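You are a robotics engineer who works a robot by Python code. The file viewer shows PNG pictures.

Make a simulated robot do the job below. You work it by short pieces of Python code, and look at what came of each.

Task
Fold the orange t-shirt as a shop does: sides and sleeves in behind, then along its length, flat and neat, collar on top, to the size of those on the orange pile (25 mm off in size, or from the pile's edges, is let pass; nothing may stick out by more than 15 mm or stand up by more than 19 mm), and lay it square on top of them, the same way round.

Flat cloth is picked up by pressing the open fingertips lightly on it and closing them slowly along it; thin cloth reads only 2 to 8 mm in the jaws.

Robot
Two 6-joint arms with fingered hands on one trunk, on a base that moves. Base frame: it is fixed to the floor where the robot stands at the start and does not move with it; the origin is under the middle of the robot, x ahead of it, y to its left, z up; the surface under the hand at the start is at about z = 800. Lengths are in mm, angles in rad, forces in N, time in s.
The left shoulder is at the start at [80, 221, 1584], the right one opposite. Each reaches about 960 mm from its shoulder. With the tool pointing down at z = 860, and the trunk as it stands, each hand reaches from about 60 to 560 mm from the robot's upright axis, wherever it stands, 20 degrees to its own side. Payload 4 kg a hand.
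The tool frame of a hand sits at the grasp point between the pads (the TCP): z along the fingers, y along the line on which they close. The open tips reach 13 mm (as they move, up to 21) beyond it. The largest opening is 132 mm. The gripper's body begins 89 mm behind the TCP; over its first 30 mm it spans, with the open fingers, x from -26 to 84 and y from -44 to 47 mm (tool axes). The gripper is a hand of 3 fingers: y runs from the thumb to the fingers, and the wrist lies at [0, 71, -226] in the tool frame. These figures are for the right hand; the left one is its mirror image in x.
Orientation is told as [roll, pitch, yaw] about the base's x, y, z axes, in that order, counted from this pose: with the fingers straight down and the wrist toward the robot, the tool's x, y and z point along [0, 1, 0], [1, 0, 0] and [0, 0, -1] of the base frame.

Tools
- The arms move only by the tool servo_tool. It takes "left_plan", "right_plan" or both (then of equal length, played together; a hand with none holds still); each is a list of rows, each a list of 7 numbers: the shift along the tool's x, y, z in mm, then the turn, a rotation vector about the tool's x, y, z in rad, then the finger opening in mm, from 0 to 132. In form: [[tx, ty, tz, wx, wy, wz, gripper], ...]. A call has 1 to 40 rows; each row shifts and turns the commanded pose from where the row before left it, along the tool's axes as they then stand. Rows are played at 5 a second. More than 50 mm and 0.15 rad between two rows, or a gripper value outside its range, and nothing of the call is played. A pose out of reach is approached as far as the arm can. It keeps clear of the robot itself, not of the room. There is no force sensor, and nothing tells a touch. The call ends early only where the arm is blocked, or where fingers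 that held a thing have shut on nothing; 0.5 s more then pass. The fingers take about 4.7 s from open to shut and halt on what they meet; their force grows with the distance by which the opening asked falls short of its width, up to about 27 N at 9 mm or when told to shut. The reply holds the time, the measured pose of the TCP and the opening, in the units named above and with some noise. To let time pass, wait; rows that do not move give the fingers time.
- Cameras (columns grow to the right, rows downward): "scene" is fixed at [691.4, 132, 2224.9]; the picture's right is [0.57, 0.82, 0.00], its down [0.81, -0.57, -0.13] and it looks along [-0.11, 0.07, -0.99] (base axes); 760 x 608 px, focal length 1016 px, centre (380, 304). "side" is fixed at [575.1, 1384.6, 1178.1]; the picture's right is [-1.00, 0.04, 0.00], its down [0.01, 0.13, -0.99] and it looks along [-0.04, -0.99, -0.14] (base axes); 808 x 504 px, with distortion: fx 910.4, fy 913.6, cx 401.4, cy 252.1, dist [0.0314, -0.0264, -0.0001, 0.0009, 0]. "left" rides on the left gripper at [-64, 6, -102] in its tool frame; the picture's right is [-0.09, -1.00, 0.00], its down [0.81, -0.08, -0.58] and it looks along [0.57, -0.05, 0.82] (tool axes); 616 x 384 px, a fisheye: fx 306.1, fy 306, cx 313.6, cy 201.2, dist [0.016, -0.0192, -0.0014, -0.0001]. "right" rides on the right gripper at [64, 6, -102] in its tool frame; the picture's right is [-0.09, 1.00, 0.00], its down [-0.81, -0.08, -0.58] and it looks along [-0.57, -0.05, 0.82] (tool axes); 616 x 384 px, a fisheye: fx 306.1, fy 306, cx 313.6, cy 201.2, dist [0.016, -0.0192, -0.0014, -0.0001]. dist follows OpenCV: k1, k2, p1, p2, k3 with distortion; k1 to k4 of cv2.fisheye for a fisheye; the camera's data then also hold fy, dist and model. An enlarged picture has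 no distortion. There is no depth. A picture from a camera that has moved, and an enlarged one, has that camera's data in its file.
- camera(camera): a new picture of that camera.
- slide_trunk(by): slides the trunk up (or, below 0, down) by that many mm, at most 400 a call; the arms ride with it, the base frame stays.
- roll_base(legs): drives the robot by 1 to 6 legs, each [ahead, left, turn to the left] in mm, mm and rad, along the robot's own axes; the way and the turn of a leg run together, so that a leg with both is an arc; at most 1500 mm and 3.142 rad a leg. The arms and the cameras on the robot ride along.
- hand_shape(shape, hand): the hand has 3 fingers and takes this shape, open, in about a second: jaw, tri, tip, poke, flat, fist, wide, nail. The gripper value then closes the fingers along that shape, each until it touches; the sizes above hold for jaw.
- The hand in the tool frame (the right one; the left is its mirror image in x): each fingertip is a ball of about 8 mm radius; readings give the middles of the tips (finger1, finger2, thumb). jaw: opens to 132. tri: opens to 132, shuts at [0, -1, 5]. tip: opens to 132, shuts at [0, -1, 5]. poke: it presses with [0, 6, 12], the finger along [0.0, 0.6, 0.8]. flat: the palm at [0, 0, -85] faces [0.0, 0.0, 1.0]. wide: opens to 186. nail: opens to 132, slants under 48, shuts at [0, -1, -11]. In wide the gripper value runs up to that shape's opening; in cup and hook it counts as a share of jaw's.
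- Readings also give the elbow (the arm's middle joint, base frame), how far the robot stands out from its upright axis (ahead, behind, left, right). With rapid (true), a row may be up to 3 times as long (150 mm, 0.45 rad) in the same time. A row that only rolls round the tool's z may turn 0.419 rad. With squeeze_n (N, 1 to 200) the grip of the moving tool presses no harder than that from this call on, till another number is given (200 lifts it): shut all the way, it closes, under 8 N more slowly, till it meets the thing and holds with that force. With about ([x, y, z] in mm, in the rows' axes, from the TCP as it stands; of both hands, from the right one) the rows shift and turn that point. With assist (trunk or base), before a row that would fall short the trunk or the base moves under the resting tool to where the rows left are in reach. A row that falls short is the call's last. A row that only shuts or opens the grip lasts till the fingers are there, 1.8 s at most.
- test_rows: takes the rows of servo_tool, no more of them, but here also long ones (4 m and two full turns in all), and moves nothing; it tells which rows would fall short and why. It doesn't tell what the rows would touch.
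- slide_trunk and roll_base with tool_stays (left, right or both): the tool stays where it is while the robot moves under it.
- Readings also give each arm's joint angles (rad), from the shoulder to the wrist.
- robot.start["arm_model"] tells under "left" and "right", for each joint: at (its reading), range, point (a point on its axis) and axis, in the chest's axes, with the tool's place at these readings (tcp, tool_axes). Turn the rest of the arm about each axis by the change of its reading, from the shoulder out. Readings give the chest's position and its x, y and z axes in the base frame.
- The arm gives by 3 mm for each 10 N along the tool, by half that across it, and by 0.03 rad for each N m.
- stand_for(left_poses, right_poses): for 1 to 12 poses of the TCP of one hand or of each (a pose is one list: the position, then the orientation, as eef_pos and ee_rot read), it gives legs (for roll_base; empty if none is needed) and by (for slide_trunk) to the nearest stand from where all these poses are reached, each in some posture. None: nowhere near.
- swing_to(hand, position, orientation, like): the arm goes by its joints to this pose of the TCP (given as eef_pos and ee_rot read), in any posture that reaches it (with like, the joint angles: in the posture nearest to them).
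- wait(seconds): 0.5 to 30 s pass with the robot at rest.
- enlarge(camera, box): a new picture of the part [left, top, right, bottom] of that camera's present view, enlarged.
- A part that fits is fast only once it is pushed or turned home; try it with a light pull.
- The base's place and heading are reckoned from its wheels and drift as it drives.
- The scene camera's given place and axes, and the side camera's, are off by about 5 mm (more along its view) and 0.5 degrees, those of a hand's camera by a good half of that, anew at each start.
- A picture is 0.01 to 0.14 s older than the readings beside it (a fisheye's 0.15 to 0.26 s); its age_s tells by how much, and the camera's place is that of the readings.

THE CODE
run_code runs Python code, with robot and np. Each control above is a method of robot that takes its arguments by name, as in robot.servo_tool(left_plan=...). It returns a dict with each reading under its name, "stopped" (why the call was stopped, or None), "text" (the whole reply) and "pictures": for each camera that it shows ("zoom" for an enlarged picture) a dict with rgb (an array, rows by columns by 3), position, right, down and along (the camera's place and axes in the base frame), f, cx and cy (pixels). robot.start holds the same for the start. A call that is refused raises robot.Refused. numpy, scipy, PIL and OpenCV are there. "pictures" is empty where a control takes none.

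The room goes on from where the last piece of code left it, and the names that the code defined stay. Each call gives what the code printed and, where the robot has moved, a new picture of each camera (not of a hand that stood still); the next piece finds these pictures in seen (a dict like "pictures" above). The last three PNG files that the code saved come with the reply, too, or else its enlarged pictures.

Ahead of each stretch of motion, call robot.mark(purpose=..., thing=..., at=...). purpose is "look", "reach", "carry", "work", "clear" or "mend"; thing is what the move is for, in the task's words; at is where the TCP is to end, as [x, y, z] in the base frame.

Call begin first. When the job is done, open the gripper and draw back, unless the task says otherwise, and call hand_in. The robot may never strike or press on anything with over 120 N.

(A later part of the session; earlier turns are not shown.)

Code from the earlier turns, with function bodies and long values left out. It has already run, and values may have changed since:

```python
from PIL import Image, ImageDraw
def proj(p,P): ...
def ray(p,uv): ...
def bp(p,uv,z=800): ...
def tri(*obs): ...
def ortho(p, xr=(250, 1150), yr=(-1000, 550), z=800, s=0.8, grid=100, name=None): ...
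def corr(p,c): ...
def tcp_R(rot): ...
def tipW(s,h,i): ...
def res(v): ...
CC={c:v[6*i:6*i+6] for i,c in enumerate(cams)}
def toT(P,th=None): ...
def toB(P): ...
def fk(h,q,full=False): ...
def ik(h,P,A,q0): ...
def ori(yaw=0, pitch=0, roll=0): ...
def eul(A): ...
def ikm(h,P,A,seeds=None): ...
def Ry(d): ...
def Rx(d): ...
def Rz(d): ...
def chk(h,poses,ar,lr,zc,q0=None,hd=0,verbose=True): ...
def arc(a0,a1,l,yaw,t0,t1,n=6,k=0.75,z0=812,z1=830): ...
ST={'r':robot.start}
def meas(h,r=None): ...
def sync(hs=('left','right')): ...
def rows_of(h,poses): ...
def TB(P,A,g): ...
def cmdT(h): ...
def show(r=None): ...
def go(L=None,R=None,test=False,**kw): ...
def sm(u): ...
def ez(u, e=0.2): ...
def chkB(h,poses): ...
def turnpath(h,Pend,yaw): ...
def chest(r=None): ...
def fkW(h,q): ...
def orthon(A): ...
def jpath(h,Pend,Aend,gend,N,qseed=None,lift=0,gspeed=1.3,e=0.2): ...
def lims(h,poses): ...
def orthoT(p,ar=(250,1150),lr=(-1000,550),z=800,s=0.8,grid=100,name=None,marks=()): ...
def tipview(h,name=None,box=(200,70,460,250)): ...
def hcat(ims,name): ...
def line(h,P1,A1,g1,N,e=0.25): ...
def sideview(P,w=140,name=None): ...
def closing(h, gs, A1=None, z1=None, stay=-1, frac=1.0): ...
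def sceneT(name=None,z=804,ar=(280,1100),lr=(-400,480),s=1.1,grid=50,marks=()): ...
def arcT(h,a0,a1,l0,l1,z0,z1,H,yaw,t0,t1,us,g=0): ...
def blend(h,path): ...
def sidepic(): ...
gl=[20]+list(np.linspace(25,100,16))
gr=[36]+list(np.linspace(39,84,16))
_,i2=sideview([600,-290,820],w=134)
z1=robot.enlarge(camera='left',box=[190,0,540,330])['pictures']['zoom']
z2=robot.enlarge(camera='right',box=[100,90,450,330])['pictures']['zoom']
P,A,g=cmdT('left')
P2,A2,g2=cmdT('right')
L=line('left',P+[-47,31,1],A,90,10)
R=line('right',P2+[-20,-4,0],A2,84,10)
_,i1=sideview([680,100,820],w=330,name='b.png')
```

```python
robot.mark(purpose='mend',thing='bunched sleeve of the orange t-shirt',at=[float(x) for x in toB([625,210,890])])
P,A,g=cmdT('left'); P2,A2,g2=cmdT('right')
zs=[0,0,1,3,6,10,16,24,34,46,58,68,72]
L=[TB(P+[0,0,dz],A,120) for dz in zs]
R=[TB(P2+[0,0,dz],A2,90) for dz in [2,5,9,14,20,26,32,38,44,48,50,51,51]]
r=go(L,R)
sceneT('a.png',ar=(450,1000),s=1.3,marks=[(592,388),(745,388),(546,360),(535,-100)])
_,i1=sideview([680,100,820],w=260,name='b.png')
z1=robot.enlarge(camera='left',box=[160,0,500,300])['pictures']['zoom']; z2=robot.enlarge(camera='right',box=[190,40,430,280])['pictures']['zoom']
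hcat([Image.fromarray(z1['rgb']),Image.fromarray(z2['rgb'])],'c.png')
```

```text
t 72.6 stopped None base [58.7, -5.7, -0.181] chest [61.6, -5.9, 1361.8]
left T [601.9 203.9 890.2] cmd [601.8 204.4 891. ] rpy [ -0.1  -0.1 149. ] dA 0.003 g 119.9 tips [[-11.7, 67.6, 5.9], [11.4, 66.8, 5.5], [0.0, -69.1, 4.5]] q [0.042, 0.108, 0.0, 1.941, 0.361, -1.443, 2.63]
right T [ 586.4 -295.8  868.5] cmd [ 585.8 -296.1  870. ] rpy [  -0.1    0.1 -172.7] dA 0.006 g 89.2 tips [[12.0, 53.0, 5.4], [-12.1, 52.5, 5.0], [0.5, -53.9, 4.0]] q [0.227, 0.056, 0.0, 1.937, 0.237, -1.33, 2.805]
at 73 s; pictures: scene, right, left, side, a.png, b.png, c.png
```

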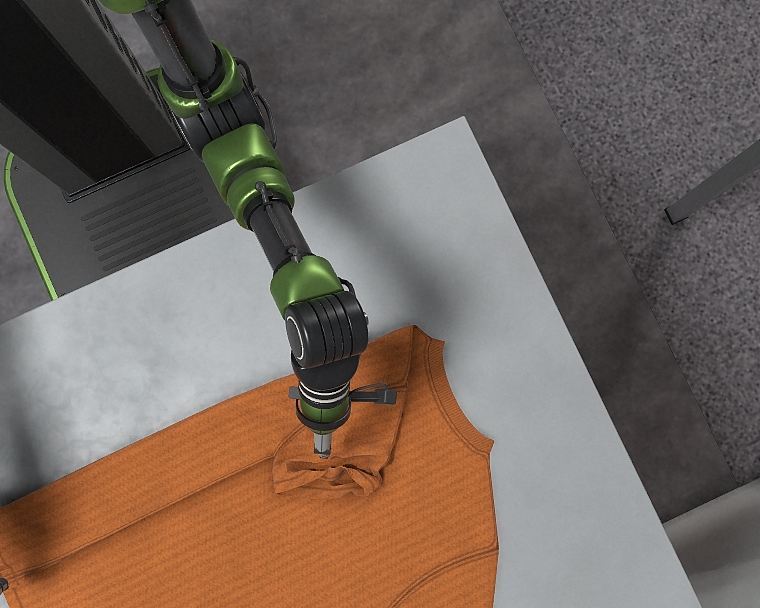

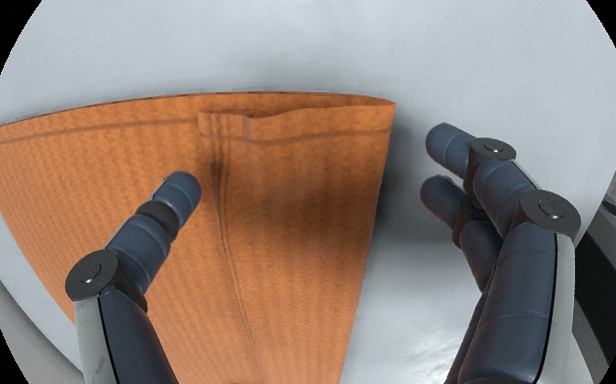

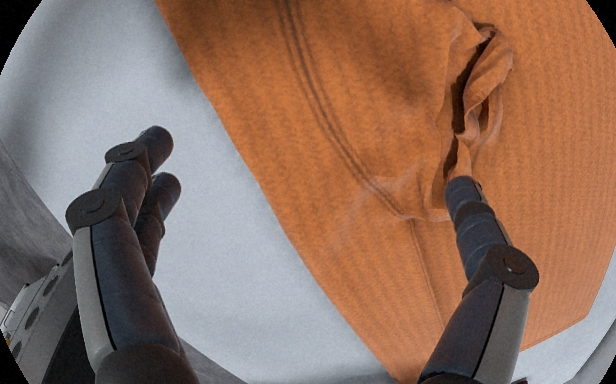

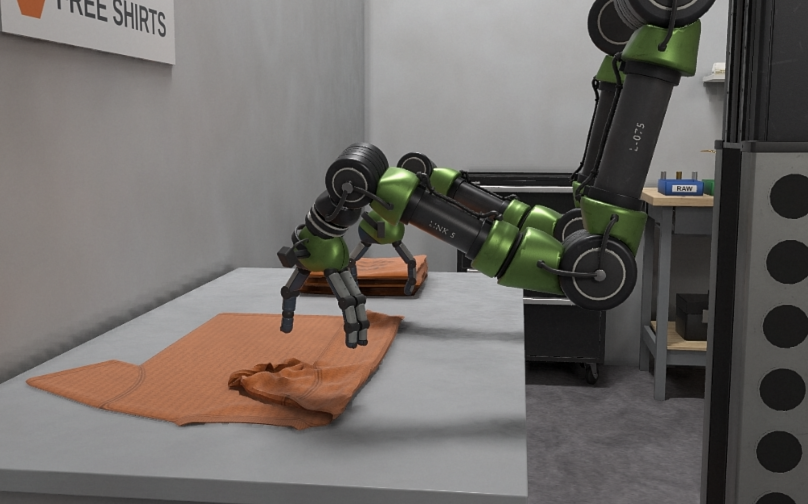

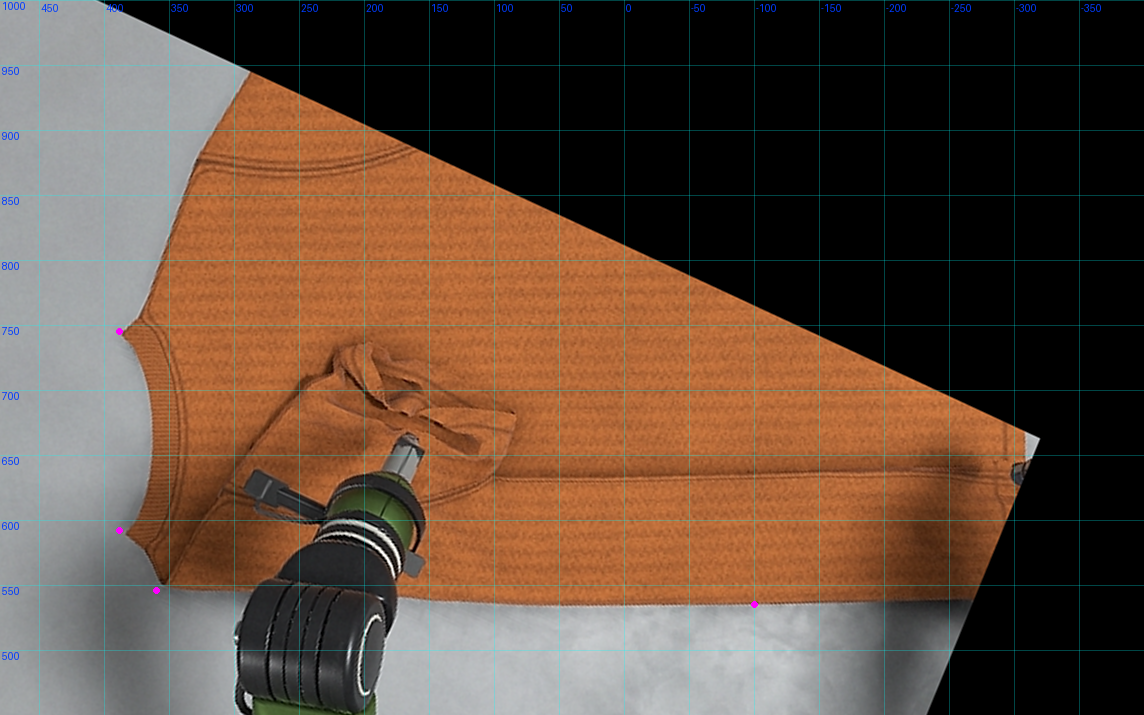

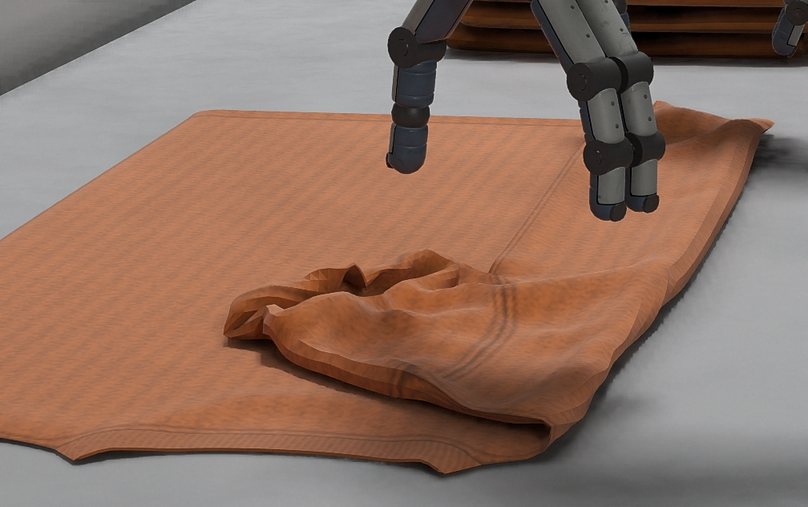

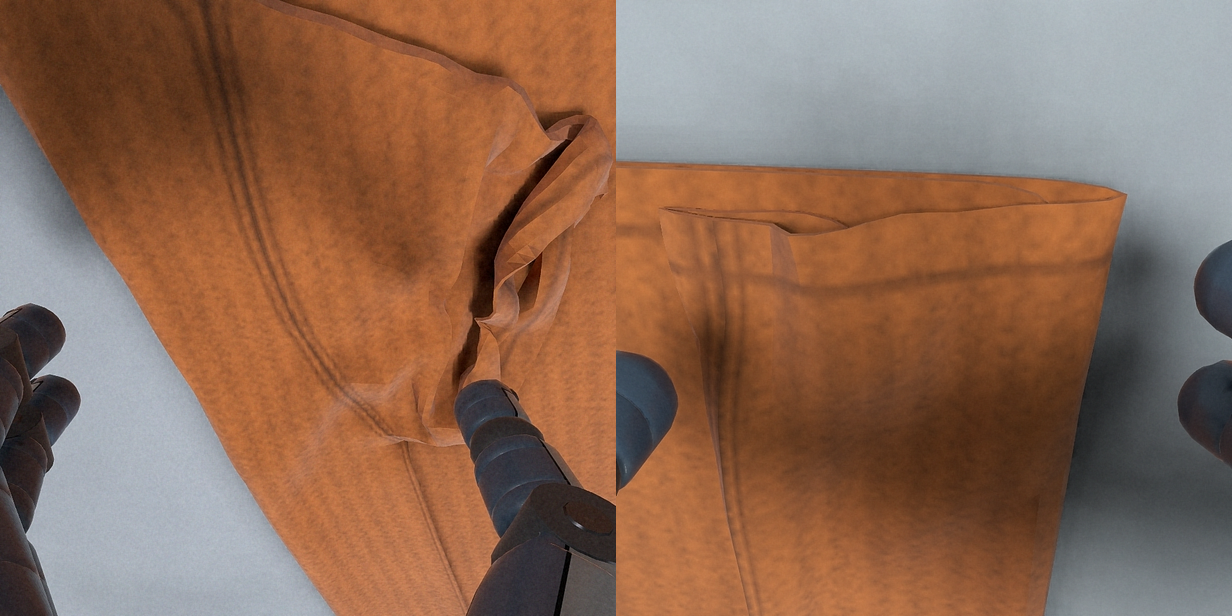

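```python
z=robot.enlarge(camera='scene',box=[268,425,395,527])['pictures']['zoom']
orthoT(corr(z,CC['scene']),(620,780),(60,280),z=818,s=4.5,grid=20,name='a.png')
_,i1=sideview([700,180,820],w=134,name='b.png')
z1=robot.enlarge(camera='left',box=[415,10,535,190])['pictures']['zoom']; Image.fromarray(z1['rgb']).save('c.png')
```

```text
at 73 s; pictures: a.png, b.png, c.png
```

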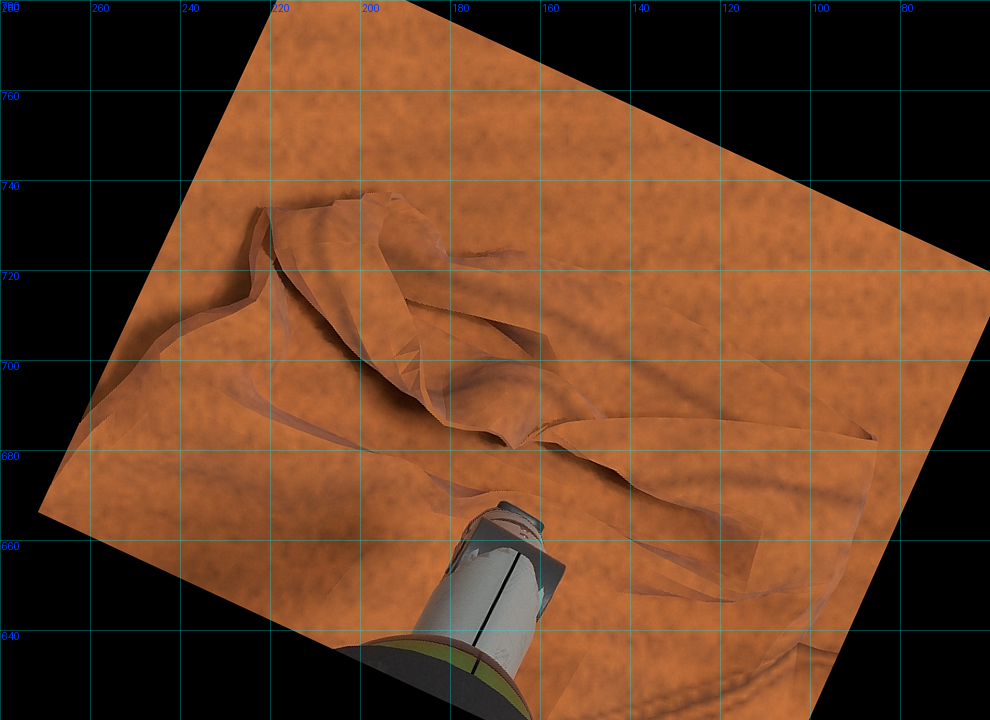

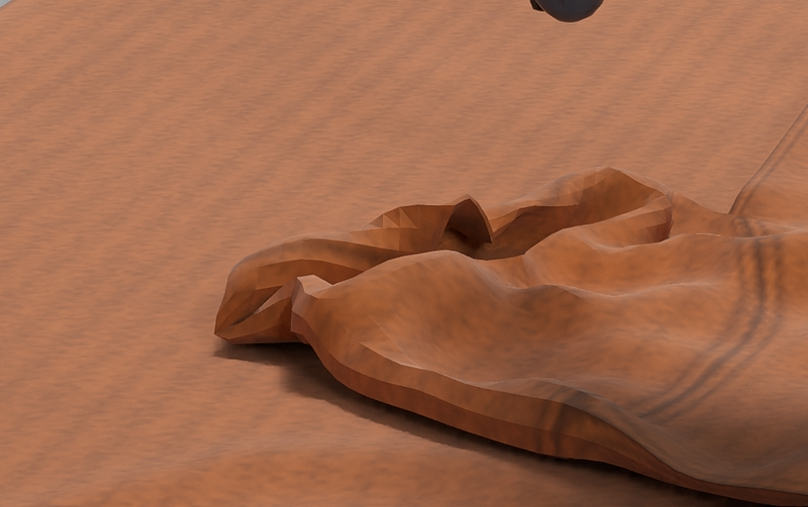

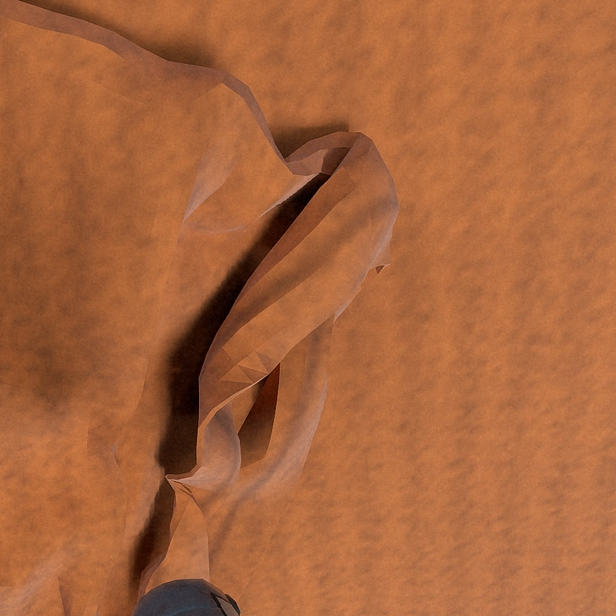

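```python
robot.mark(purpose='mend',thing='turned-back cuff of the orange t-shirt',at=[float(x) for x in toB([790,145,860])])
d=np.array([0.857,-0.515,0]); A=Rz(-31)@Ry(-20)@ori(180)
def fing(F,A,g): return np.array(F,float)-A@np.array([0,g/2+8,5])
F0=np.array([678,213,0.])
L=line('left',fing(F0+[0,0,848]-3*d,A,60),A,60,10)
for s_,z_ in [(-1,834),(0,824),(5,821.5),(12,821.5),(20,822),(29,823),(39,826),(50,830),(61,833),(72,835),(82,838),(90,845),(95,856)]:
    L.append(TB(fing(F0+d*s_+[0,0,z_],A,60),A,60))
chkB('left',L); print(lims('left',L))
r=go(L,None)
z=robot.enlarge(camera='scene',box=[268,410,420,532])['pictures']['zoom']
orthoT(corr(z,CC['scene']),(600,800),(60,280),z=818,s=4,grid=20,name='a.png')
_,i1=sideview([690,180,820],w=180,name='b.png')
```

```text
left 3 [665.  86. 882.] err 0.0 [ 0.07  0.14  0.    1.84  0.45 -1.28  2.56] elbow [169. 227. 996.]
left 7 [718.  73. 868.] err 0.0 [ 0.11  0.17  0.    1.69  0.62 -1.05  2.42] elbow [ 183.  232. 1000.]
left 11 [730.  68. 842.] err 0.0 [ 0.11  0.18  0.    1.58  0.69 -0.95  2.33] elbow [ 186.  232. 1001.]
left 15 [752.  49. 841.] err 0.0 [ 0.07  0.25  0.    1.49  0.68 -0.91  2.35] elbow [ 209.  230. 1008.]
left 19 [785.  21. 853.] err 0.0 [ 0.02  0.35  0.    1.38  0.64 -0.87  2.39] elbow [ 245.  224. 1023.]
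left 22 [802.   6. 874.] err 0.0 [-0.    0.41  0.    1.35  0.61 -0.88  2.44] elbow [ 265.  221. 1034.]
(np.float64(14.1), np.float64(0.047), 'zmin', np.float64(839.0))
t 77.8 stopped None base [58.7, -5.7, -0.181] chest [62.1, -6.2, 1361.8]
left T [788.9 145.9 872.8] cmd [788.6 146.6 873.7] rpy [ -0.2  19.9 148.7] dA 0.005 g 59.9 tips [[-11.4, 38.3, 4.6], [11.9, 37.7, 5.1], [0.1, -39.7, 3.6]] q [-0.005, 0.4, 0.0, 1.374, 0.602, -0.887, 2.442]
right T [ 586.2 -295.9  868.3] cmd [ 585.8 -296.1  870. ] rpy [  -0.1    0.1 -172.7] dA 0.006 g 89.2 tips [[12.0, 53.0, 5.4], [-12.1, 52.5, 5.0], [0.5, -53.9, 4.0]] q [0.227, 0.054, 0.0, 1.939, 0.237, -1.33, 2.805]
at 78 s; pictures: scene, left, side, a.png, b.png
```

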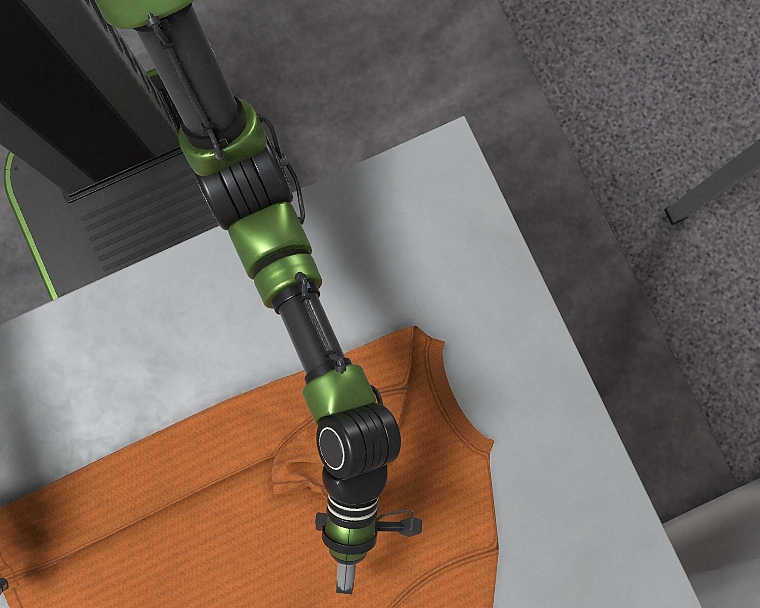

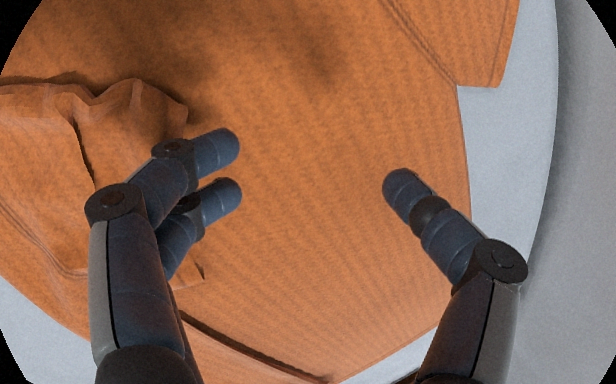

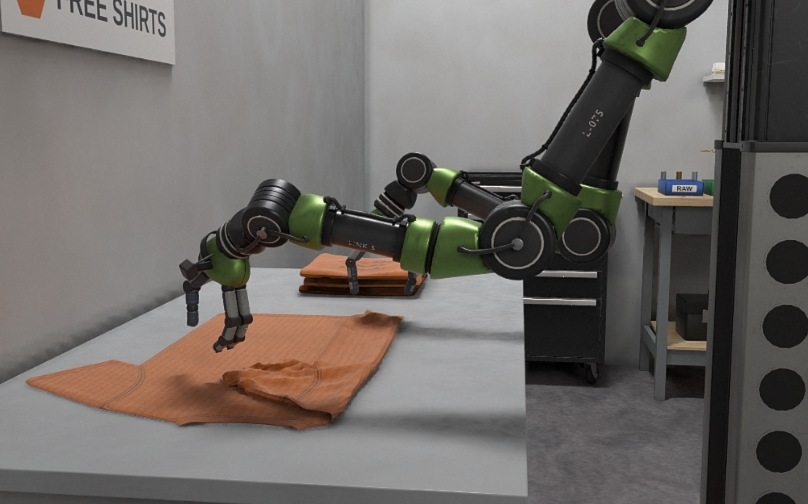

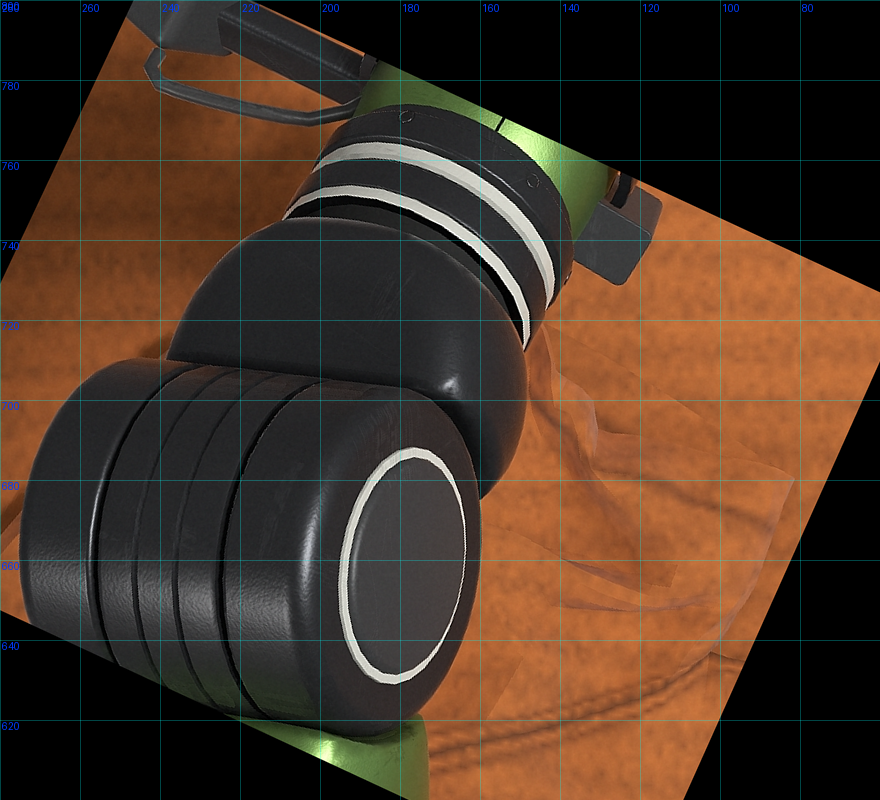

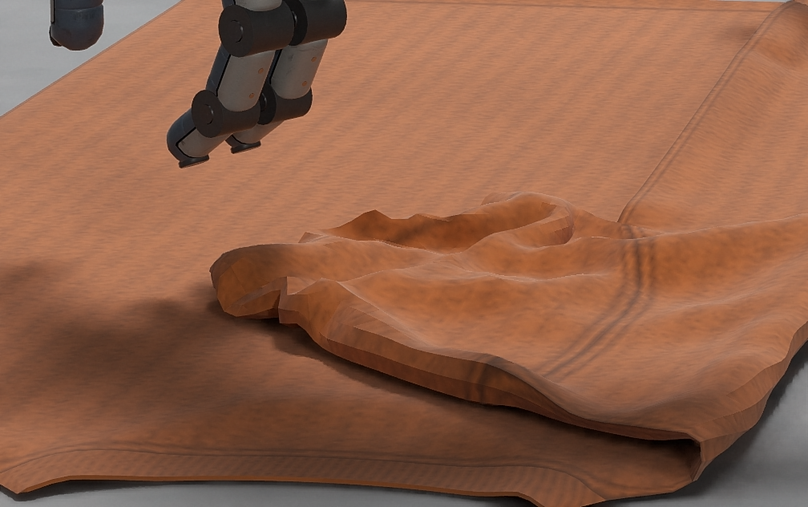

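```python
for ar in (235,250):
    chk('left',arc(1017,641,222,163,2,-35,k=0.9,z0=815,z1=838,n=4),ar,5,1362,[0.1,0.8,0,0.6,0.2,-0.6,2.5])
    chk('right',arc(885,773,-298,-168,2,-42,k=1.1,z0=815,z1=830,n=4),ar,5,1362,[0.1,0.8,0,0.6,0.2,-0.6,2.5])
robot.mark(purpose='reach',thing='far sleeve and hem corner of the orange t-shirt',at=[float(x) for x in toB([1017,222,815])])
r=robot.roll_base(legs=[[180,0,0]]); ST['r']=r; sync(); show()
```

```text
left [1017.  222.  815.] err 0.0 [ 0.03  0.91  0.    0.41  0.32 -0.71  2.65] elbow [ 400.  229. 1164.]
left [962. 222. 940.] err 0.0 [ 0.03  0.52  0.    1.44  0.23 -1.18  2.8 ] elbow [ 302.  228. 1058.]
left [829. 222. 996.] err 0.0 [ 0.04  0.17  0.    2.11  0.23 -1.33  2.83] elbow [181. 225. 999.]
left [696. 222. 952.] err 0.0 [ 0.08 -0.36  0.    2.42  0.31 -0.97  2.7 ] elbow [-17. 214. 998.]
left [641. 222. 838.] err 0.0 [ 0.12 -0.65  0.    2.17  0.93 -0.38  1.98] elbow [-116.  197. 1041.]
right [ 885. -298.  815.] err 0.0 [ 0.19  0.38  0.    1.35  0.27 -1.12  2.7 ] elbow [ 251. -253. 1028.]
right [ 869. -298.  862.] err 0.0 [ 0.21  0.23  0.    1.65  0.33 -1.09  2.68] elbow [ 200. -246. 1006.]
right [ 829. -298.  884.] err 0.0 [ 0.26  0.03  0.    1.89  0.43 -0.97  2.59] elbow [ 129. -233.  989.]
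right [ 789. -298.  870.] err 0.0 [ 0.31 -0.18  0.    1.98  0.68 -0.73  2.32] elbow [  54. -212.  986.]
right [ 773. -298.  830.] err 0.0 [ 0.36 -0.29  0.    1.85  1.28 -0.52  1.68] elbow [  16. -196.  992.]
left [1017.  222.  815.] err 0.0 [ 0.03  0.79  0.    0.64  0.28 -0.82  2.69] elbow [ 374.  229. 1126.]
left [962. 222. 940.] err 0.0 [ 0.03  0.48  0.    1.51  0.23 -1.21  2.81] elbow [ 289.  227. 1049.]
left [829. 222. 996.] err 0.0 [ 0.05  0.13  0.    2.15  0.23 -1.34  2.83] elbow [168. 225. 996.]
left [696. 222. 952.] err 0.0 [ 0.08 -0.41  0.    2.45  0.32 -0.95  2.68] elbow [ -33.  212. 1003.]
left [641. 222. 838.] err 0.0 [ 0.13 -0.7   0.    2.18  1.   -0.38  1.91] elbow [-129.  193. 1050.]
right [ 885. -298.  815.] err 0.0 [ 0.19  0.33  0.    1.41  0.27 -1.14  2.7 ] elbow [ 237. -251. 1021.]
right [ 869. -298.  862.] err 0.0 [ 0.22  0.19  0.    1.7   0.33 -1.11  2.67] elbow [ 187. -244. 1002.]
right [ 829. -298.  884.] err 0.0 [ 0.27 -0.01  0.    1.94  0.44 -0.98  2.58] elbow [ 115. -230.  987.]
right [ 789. -298.  870.] err 0.0 [ 0.33 -0.22  0.    2.01  0.69 -0.73  2.3 ] elbow [  41. -207.  988.]
right [ 773. -298.  830.] err 0.0 [ 0.39 -0.32  0.    1.88  1.3  -0.54  1.66] elbow [   4. -190.  994.]
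t 80.2 stopped None base [245.1, -42.2, -0.184] chest [246.0, -41.1, 1361.9]
left T [977.1 140.3 873.1] cmd [977.1 140.3 873.1] rpy [ -0.2  20.  148.5] dA 0.000 g 59.9 tips [[-11.4, 38.3, 4.6], [11.9, 37.7, 5.1], [0.1, -39.7, 3.6]] q [-0.005, 0.4, 0.0, 1.372, 0.602, -0.885, 2.442]
right T [ 772.2 -300.4  869.1] cmd [ 772.2 -300.4  869.1] rpy [  -0.1    0.1 -172.9] dA 0.000 g 89.2 tips [[12.0, 53.0, 5.4], [-12.1, 52.5, 5.0], [0.5, -53.9, 4.0]] q [0.227, 0.054, 0.0, 1.939, 0.237, -1.332, 2.805]
at 80 s; pictures: scene, right, left, side
```

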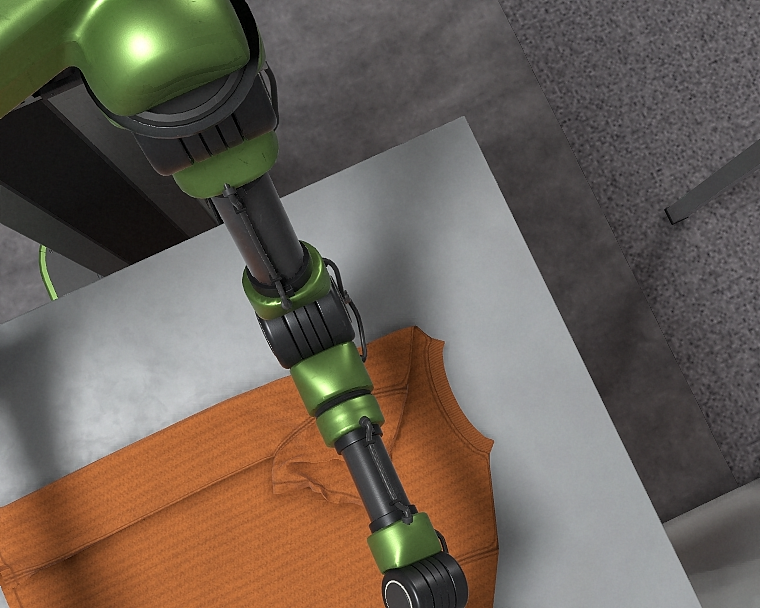

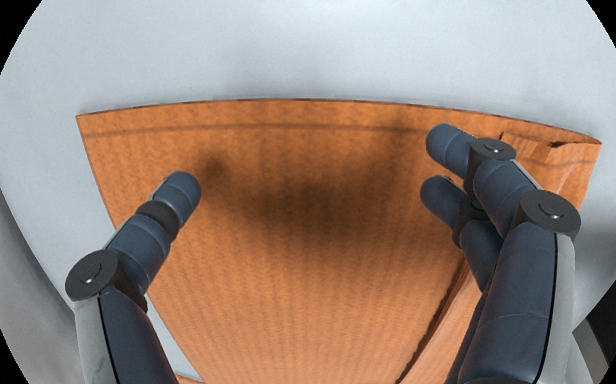

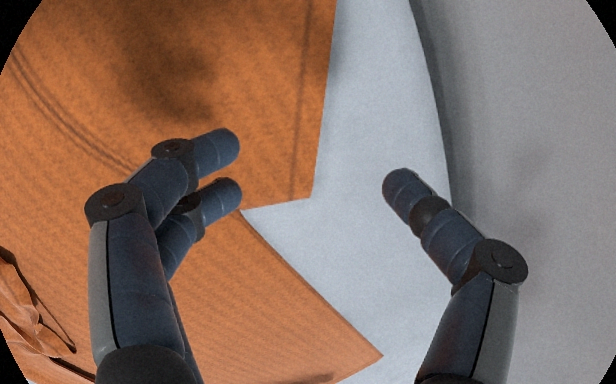

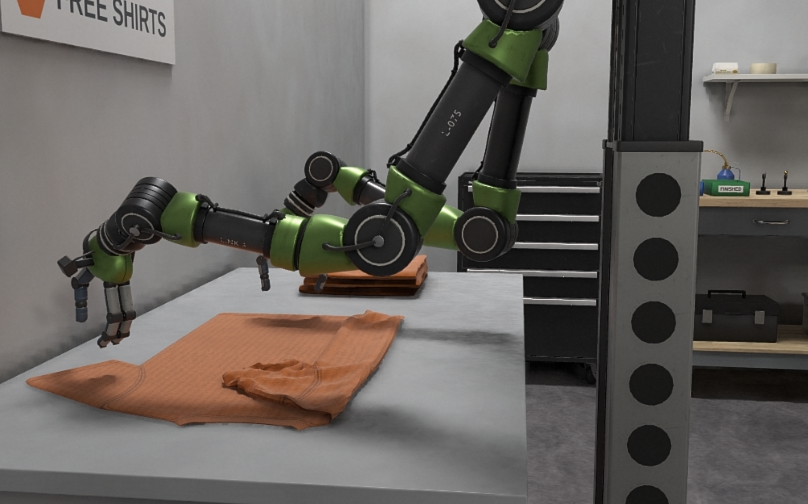

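```python
print('hem far',toT(bp(seen['right'],(76,116),804)).round(1),'near fold',toT(bp(seen['right'],(601,143),810)).round(1))
print('armpit',toT(bp(seen['left'],(241,210),804)).round(1),'lower',toT(bp(seen['left'],(312,197),805)).round(1),'hem',toT(bp(seen['left'],(383,356),804)).round(1))
sp=sidepic(); print('side tip',toT(bp(sp,(26,383),805)).round(1))
L=line('left',[1012,216,850],Ry(2)@ori(164),32,9); R=line('right',[884,-298,850],Ry(2)@ori(-172),32,9)
chkB('left',L); chkB('right',R)
r=go(L,R)
def handT(h,ar,lr,z=804,s=3,grid=20,marks=()):
    p=robot.camera(camera=h)['pictures'][h]
    tips=[toT(tipW(ST['r'],h,i))[:2] for i in range(3)]
    return orthoT(p,ar,lr,z=z,s=s,grid=grid,marks=list(marks)+tips)
hcat([handT('left',(920,1120),(100,300)),handT('right',(780,980),(-380,-180))],'a.png')
```

```text
hem far [ 937.7 -314.6  804. ] near fold [ 543.6 -315.7  810. ]
armpit [929.2 100.6 804. ] lower [973.7  78.  805. ] hem [ 928.6 -307.2  804. ]
side tip [1038.7  231.4  805. ]
left 3 [1007.   -4.  863.] err 0.0 [ 0.01  0.53  0.    1.19  0.43 -0.93  2.6 ] elbow [ 302.  223. 1058.]
left 7 [1033.   33.  851.] err 0.0 [ 0.03  0.73  0.    0.86  0.25 -0.95  2.76] elbow [ 359.  229. 1110.]
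left 8 [1034.   35.  850.] err 0.0 [ 0.03  0.75  0.    0.83  0.24 -0.95  2.77] elbow [ 364.  230. 1114.]
right 3 [ 755. -439.  861.] err 0.0 [ 0.19  0.19  0.    1.75  0.22 -1.29  2.82] elbow [ 186. -241. 1001.]
right 7 [ 814. -448.  851.] err 0.0 [ 0.17  0.35  0.    1.5   0.21 -1.21  2.82] elbow [ 242. -248. 1023.]
right 8 [ 818. -448.  850.] err 0.0 [ 0.16  0.36  0.    1.48  0.21 -1.21  2.82] elbow [ 246. -248. 1025.]
t 83.4 stopped None base [245.1, -42.2, -0.184] chest [247.9, -41.4, 1361.8]
left T [1011.5  215.9  850.1] cmd [1012.  216.  850.] rpy [  0.6  -1.9 163.9] dA 0.002 g 31.4 tips [[-12.3, 24.7, 5.8], [12.8, 24.5, 5.3], [0.2, -24.9, 4.3]] q [0.03, 0.721, 0.0, 0.888, 0.23, -0.977, 2.777]
right T [ 884.3 -298.   849.9] cmd [ 884. -298.  850.] rpy [  -0.3   -2.  -171.9] dA 0.002 g 31.8 tips [[11.8, 23.3, 5.0], [-11.6, 23.6, 4.9], [-0.2, -24.7, 3.9]] q [0.169, 0.346, 0.0, 1.504, 0.213, -1.216, 2.815]
at 83 s; pictures: scene, right, left, side, a.png
```

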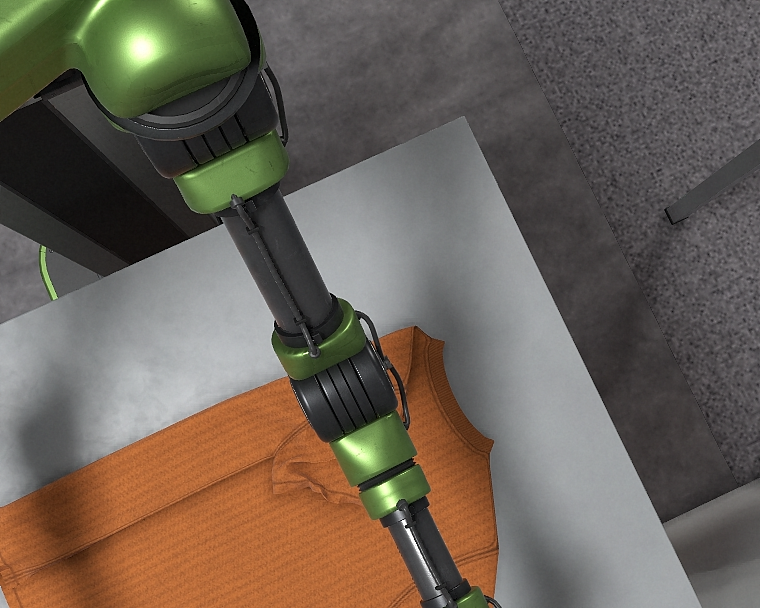

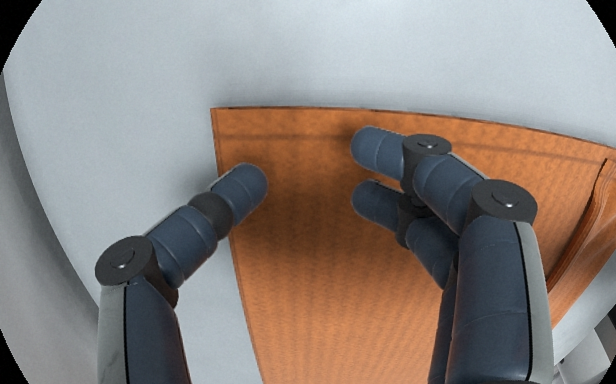

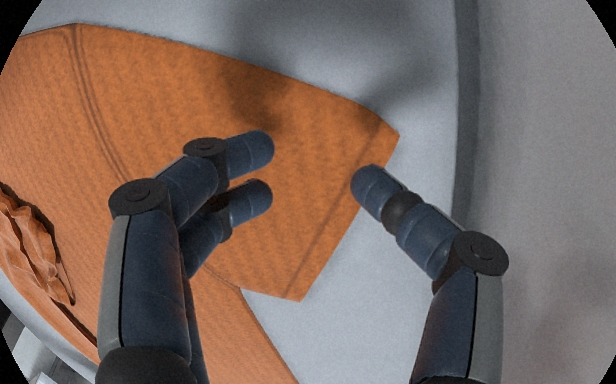

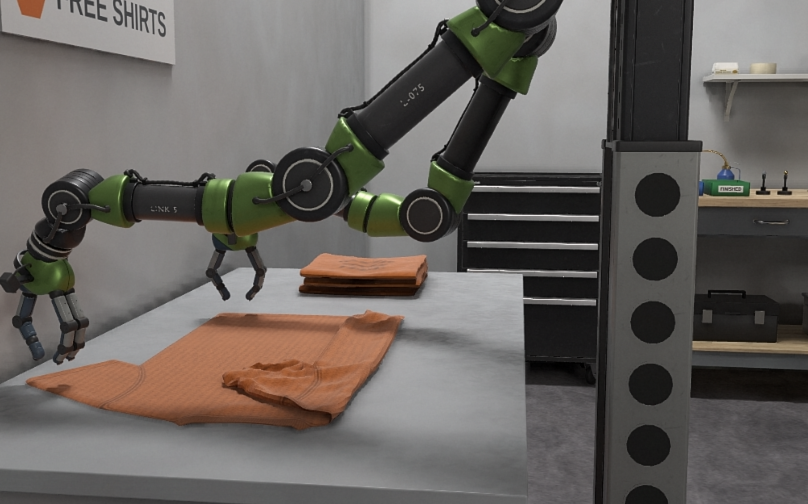

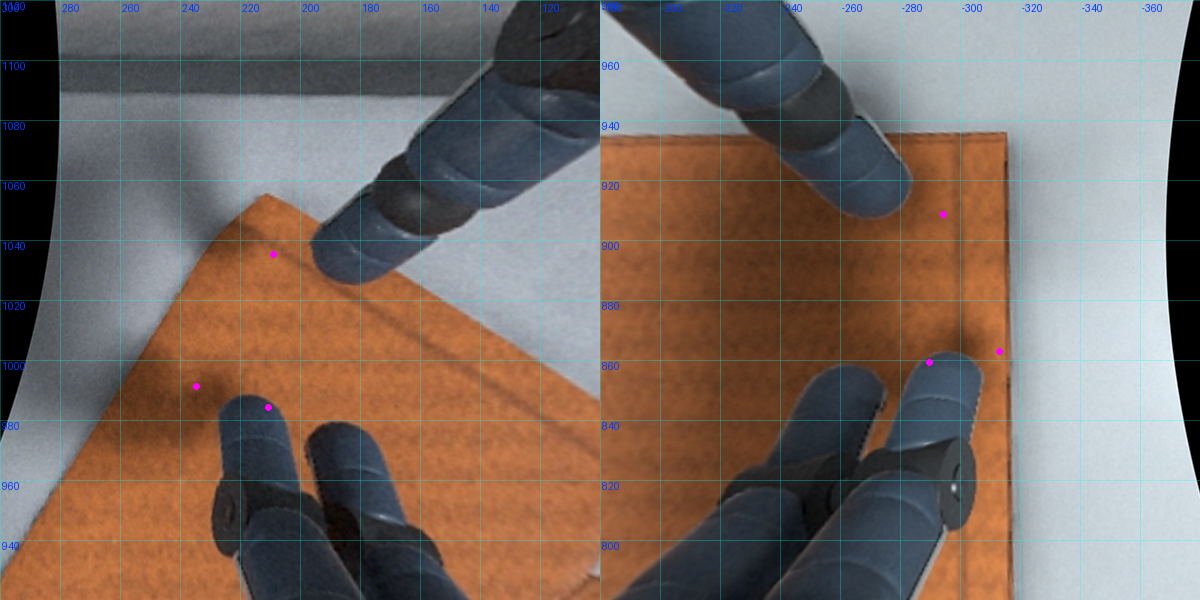

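```python
AL=Ry(2.5)@ori(165); AR=Ry(2.5)@ori(-172)
L=line('left',[1021,219.5,822],AL,32,4)+[TB([1021,219.5,z],AL,32) for z in(817,813.5)]
R=line('right',[903,-295,822],AR,32,4)+[TB([903,-295,z],AR,32) for z in(817,813.5)]
r=go(L,R)
zl,iml=tipview('left',box=(220,90,430,240)); zr,imr=tipview('right',box=(190,90,400,240)); hcat([iml,imr],'a.png')
_,i1=sideview([1015,219,815],w=134); _,i2=sideview([897,-295,815],w=134); hcat([i1,i2],'b.png')
```

```text
t 85.0 stopped None base [245.1, -42.2, -0.184] chest [246.5, -41.2, 1362.0]
left T [1021.5  219.   816.4] cmd [1021.   219.5  813.5] rpy [  0.5  -2.3 164.9] dA 0.003 g 31.8 tips [[-12.3, 24.7, 5.8], [12.8, 24.5, 5.3], [-0.4, -24.3, 3.0]] q [0.033, 0.81, 0.0, 0.623, 0.25, -0.81, 2.745]
right T [ 903.6 -295.2  815.6] cmd [ 903.  -295.   813.5] rpy [  -0.1   -2.4 -172. ] dA 0.004 g 31.8 tips [[11.8, 23.3, 5.0], [-11.6, 23.6, 4.9], [-0.2, -24.7, 3.9]] q [0.154, 0.394, 0.0, 1.33, 0.208, -1.098, 2.803]
at 85 s; pictures: scene, right, left, side, a.png, b.png
```

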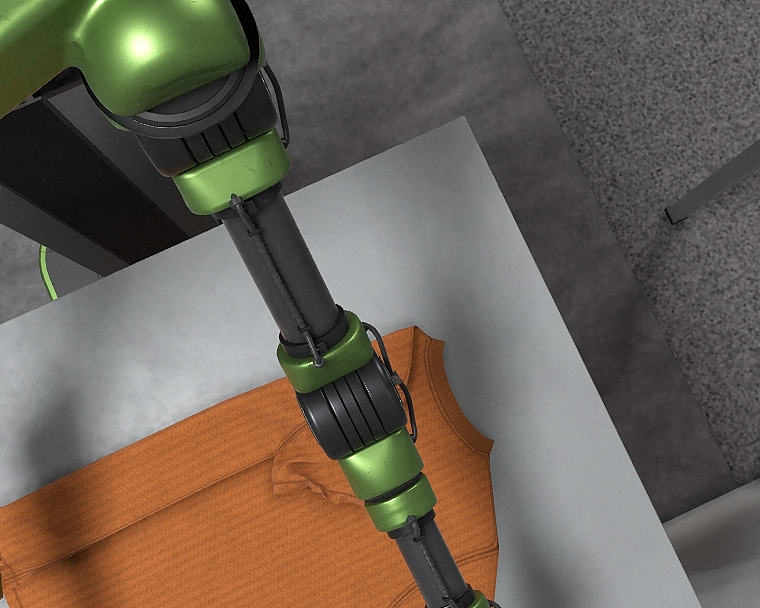

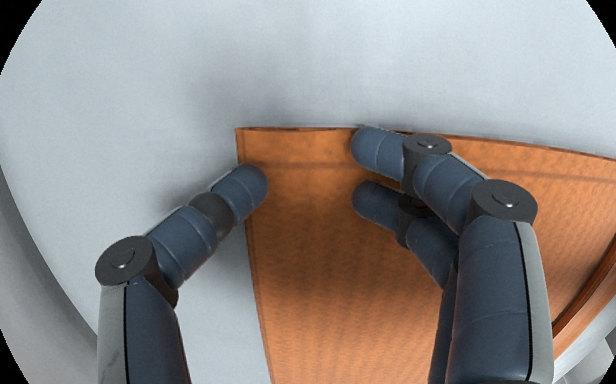

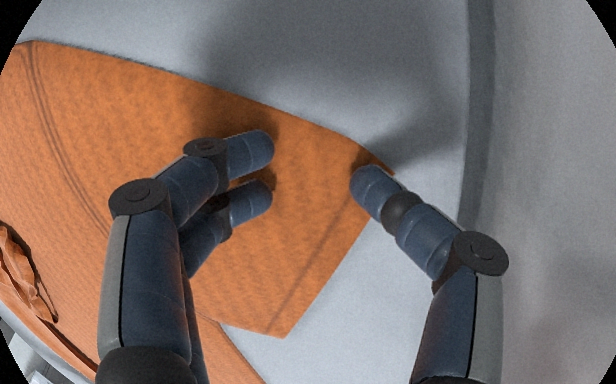

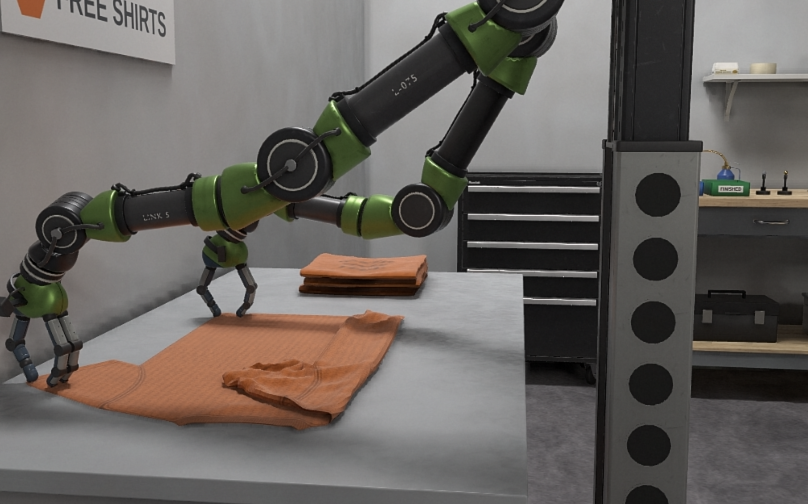

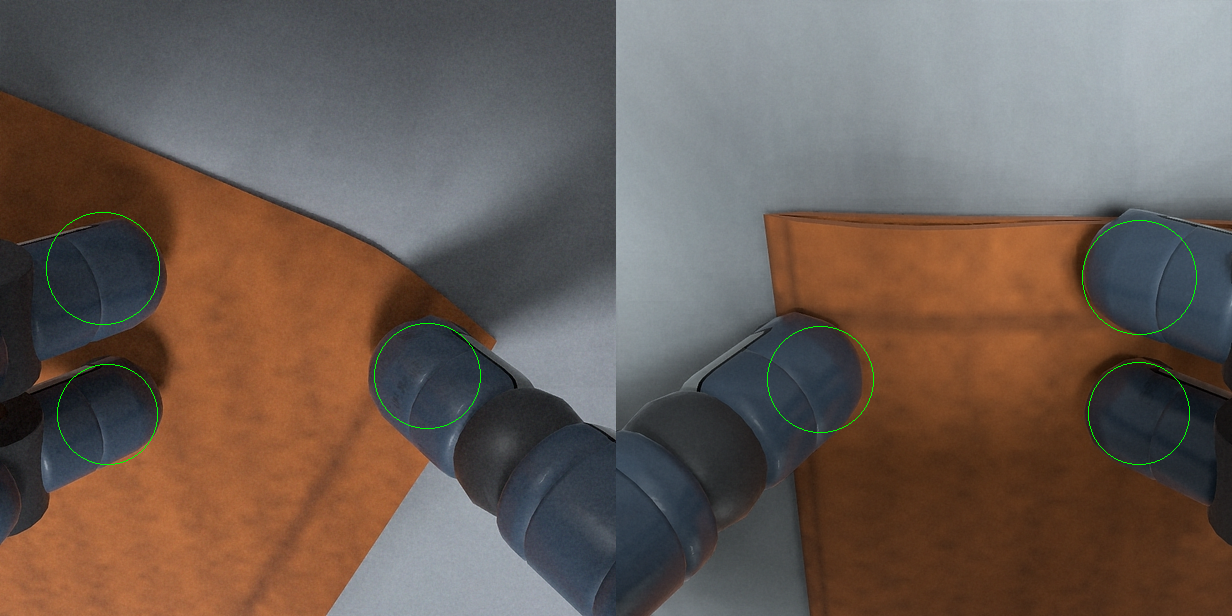

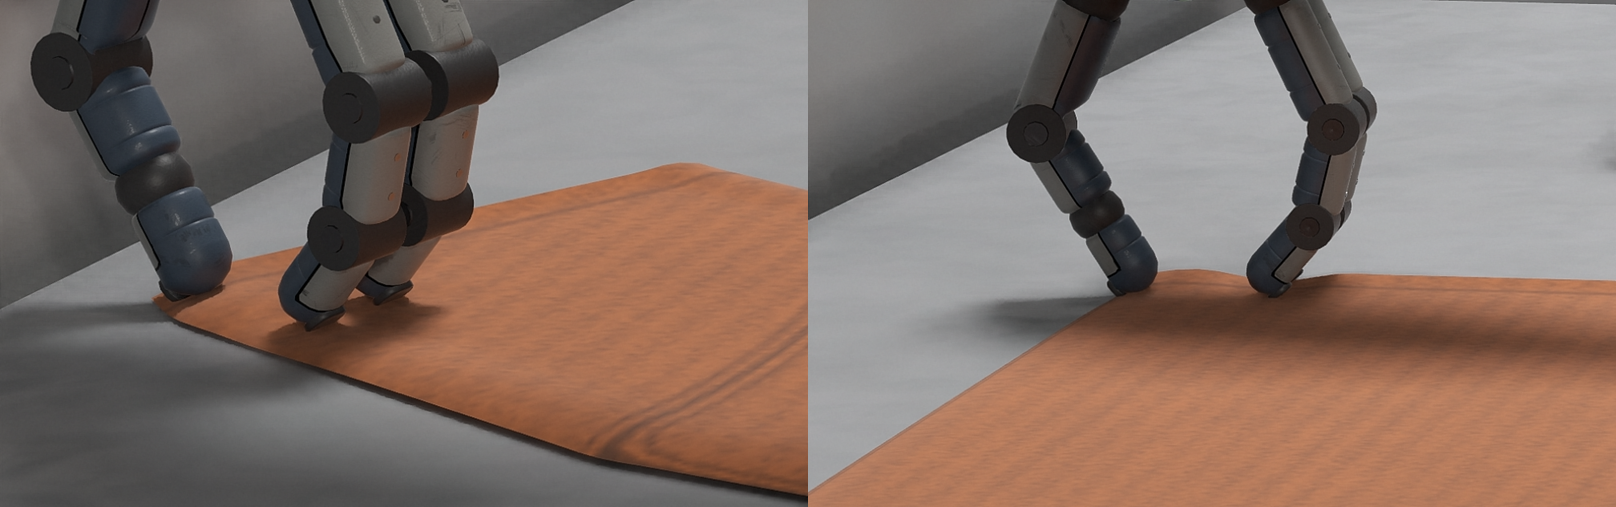

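```python
gs=[28,24,20,16,12,8,4,0,0,0]
r=go(closing('left',gs,None,814,stay=1,frac=0.85),closing('right',gs,None,813.5,stay=1,frac=0.85),squeeze_n=6)
zl,iml=tipview('left',box=(220,90,430,240)); zr,imr=tipview('right',box=(190,90,400,240)); hcat([iml,imr],'a.png')
_,i1=sideview([1005,219,815],w=134); _,i2=sideview([887,-295,815],w=134); hcat([i1,i2],'b.png')
```

```text
t 88.1 stopped None base [245.1, -42.2, -0.184] chest [247.2, -41.2, 1361.9]
left T [1009.8  222.   814.1] cmd [1009.5  222.6  814. ] rpy [  0.5  -2.5 164.9] dA 0.003 g 12.2 tips [[-12.8, 10.4, 2.7], [11.9, 11.4, 3.2], [0.4, -9.9, 2.1]] q [0.038, 0.747, 0.0, 0.737, 0.241, -0.862, 2.756]
right T [ 891.8 -296.3  814.2] cmd [ 891.2 -296.7  813.5] rpy [  -0.1   -2.5 -172. ] dA 0.004 g 12.2 tips [[11.6, 10.4, 3.9], [-12.5, 9.9, 4.6], [-0.2, -9.8, 2.1]] q [0.161, 0.361, 0.0, 1.377, 0.211, -1.115, 2.8]
at 88 s; pictures: scene, right, left, side, a.png, b.png
```

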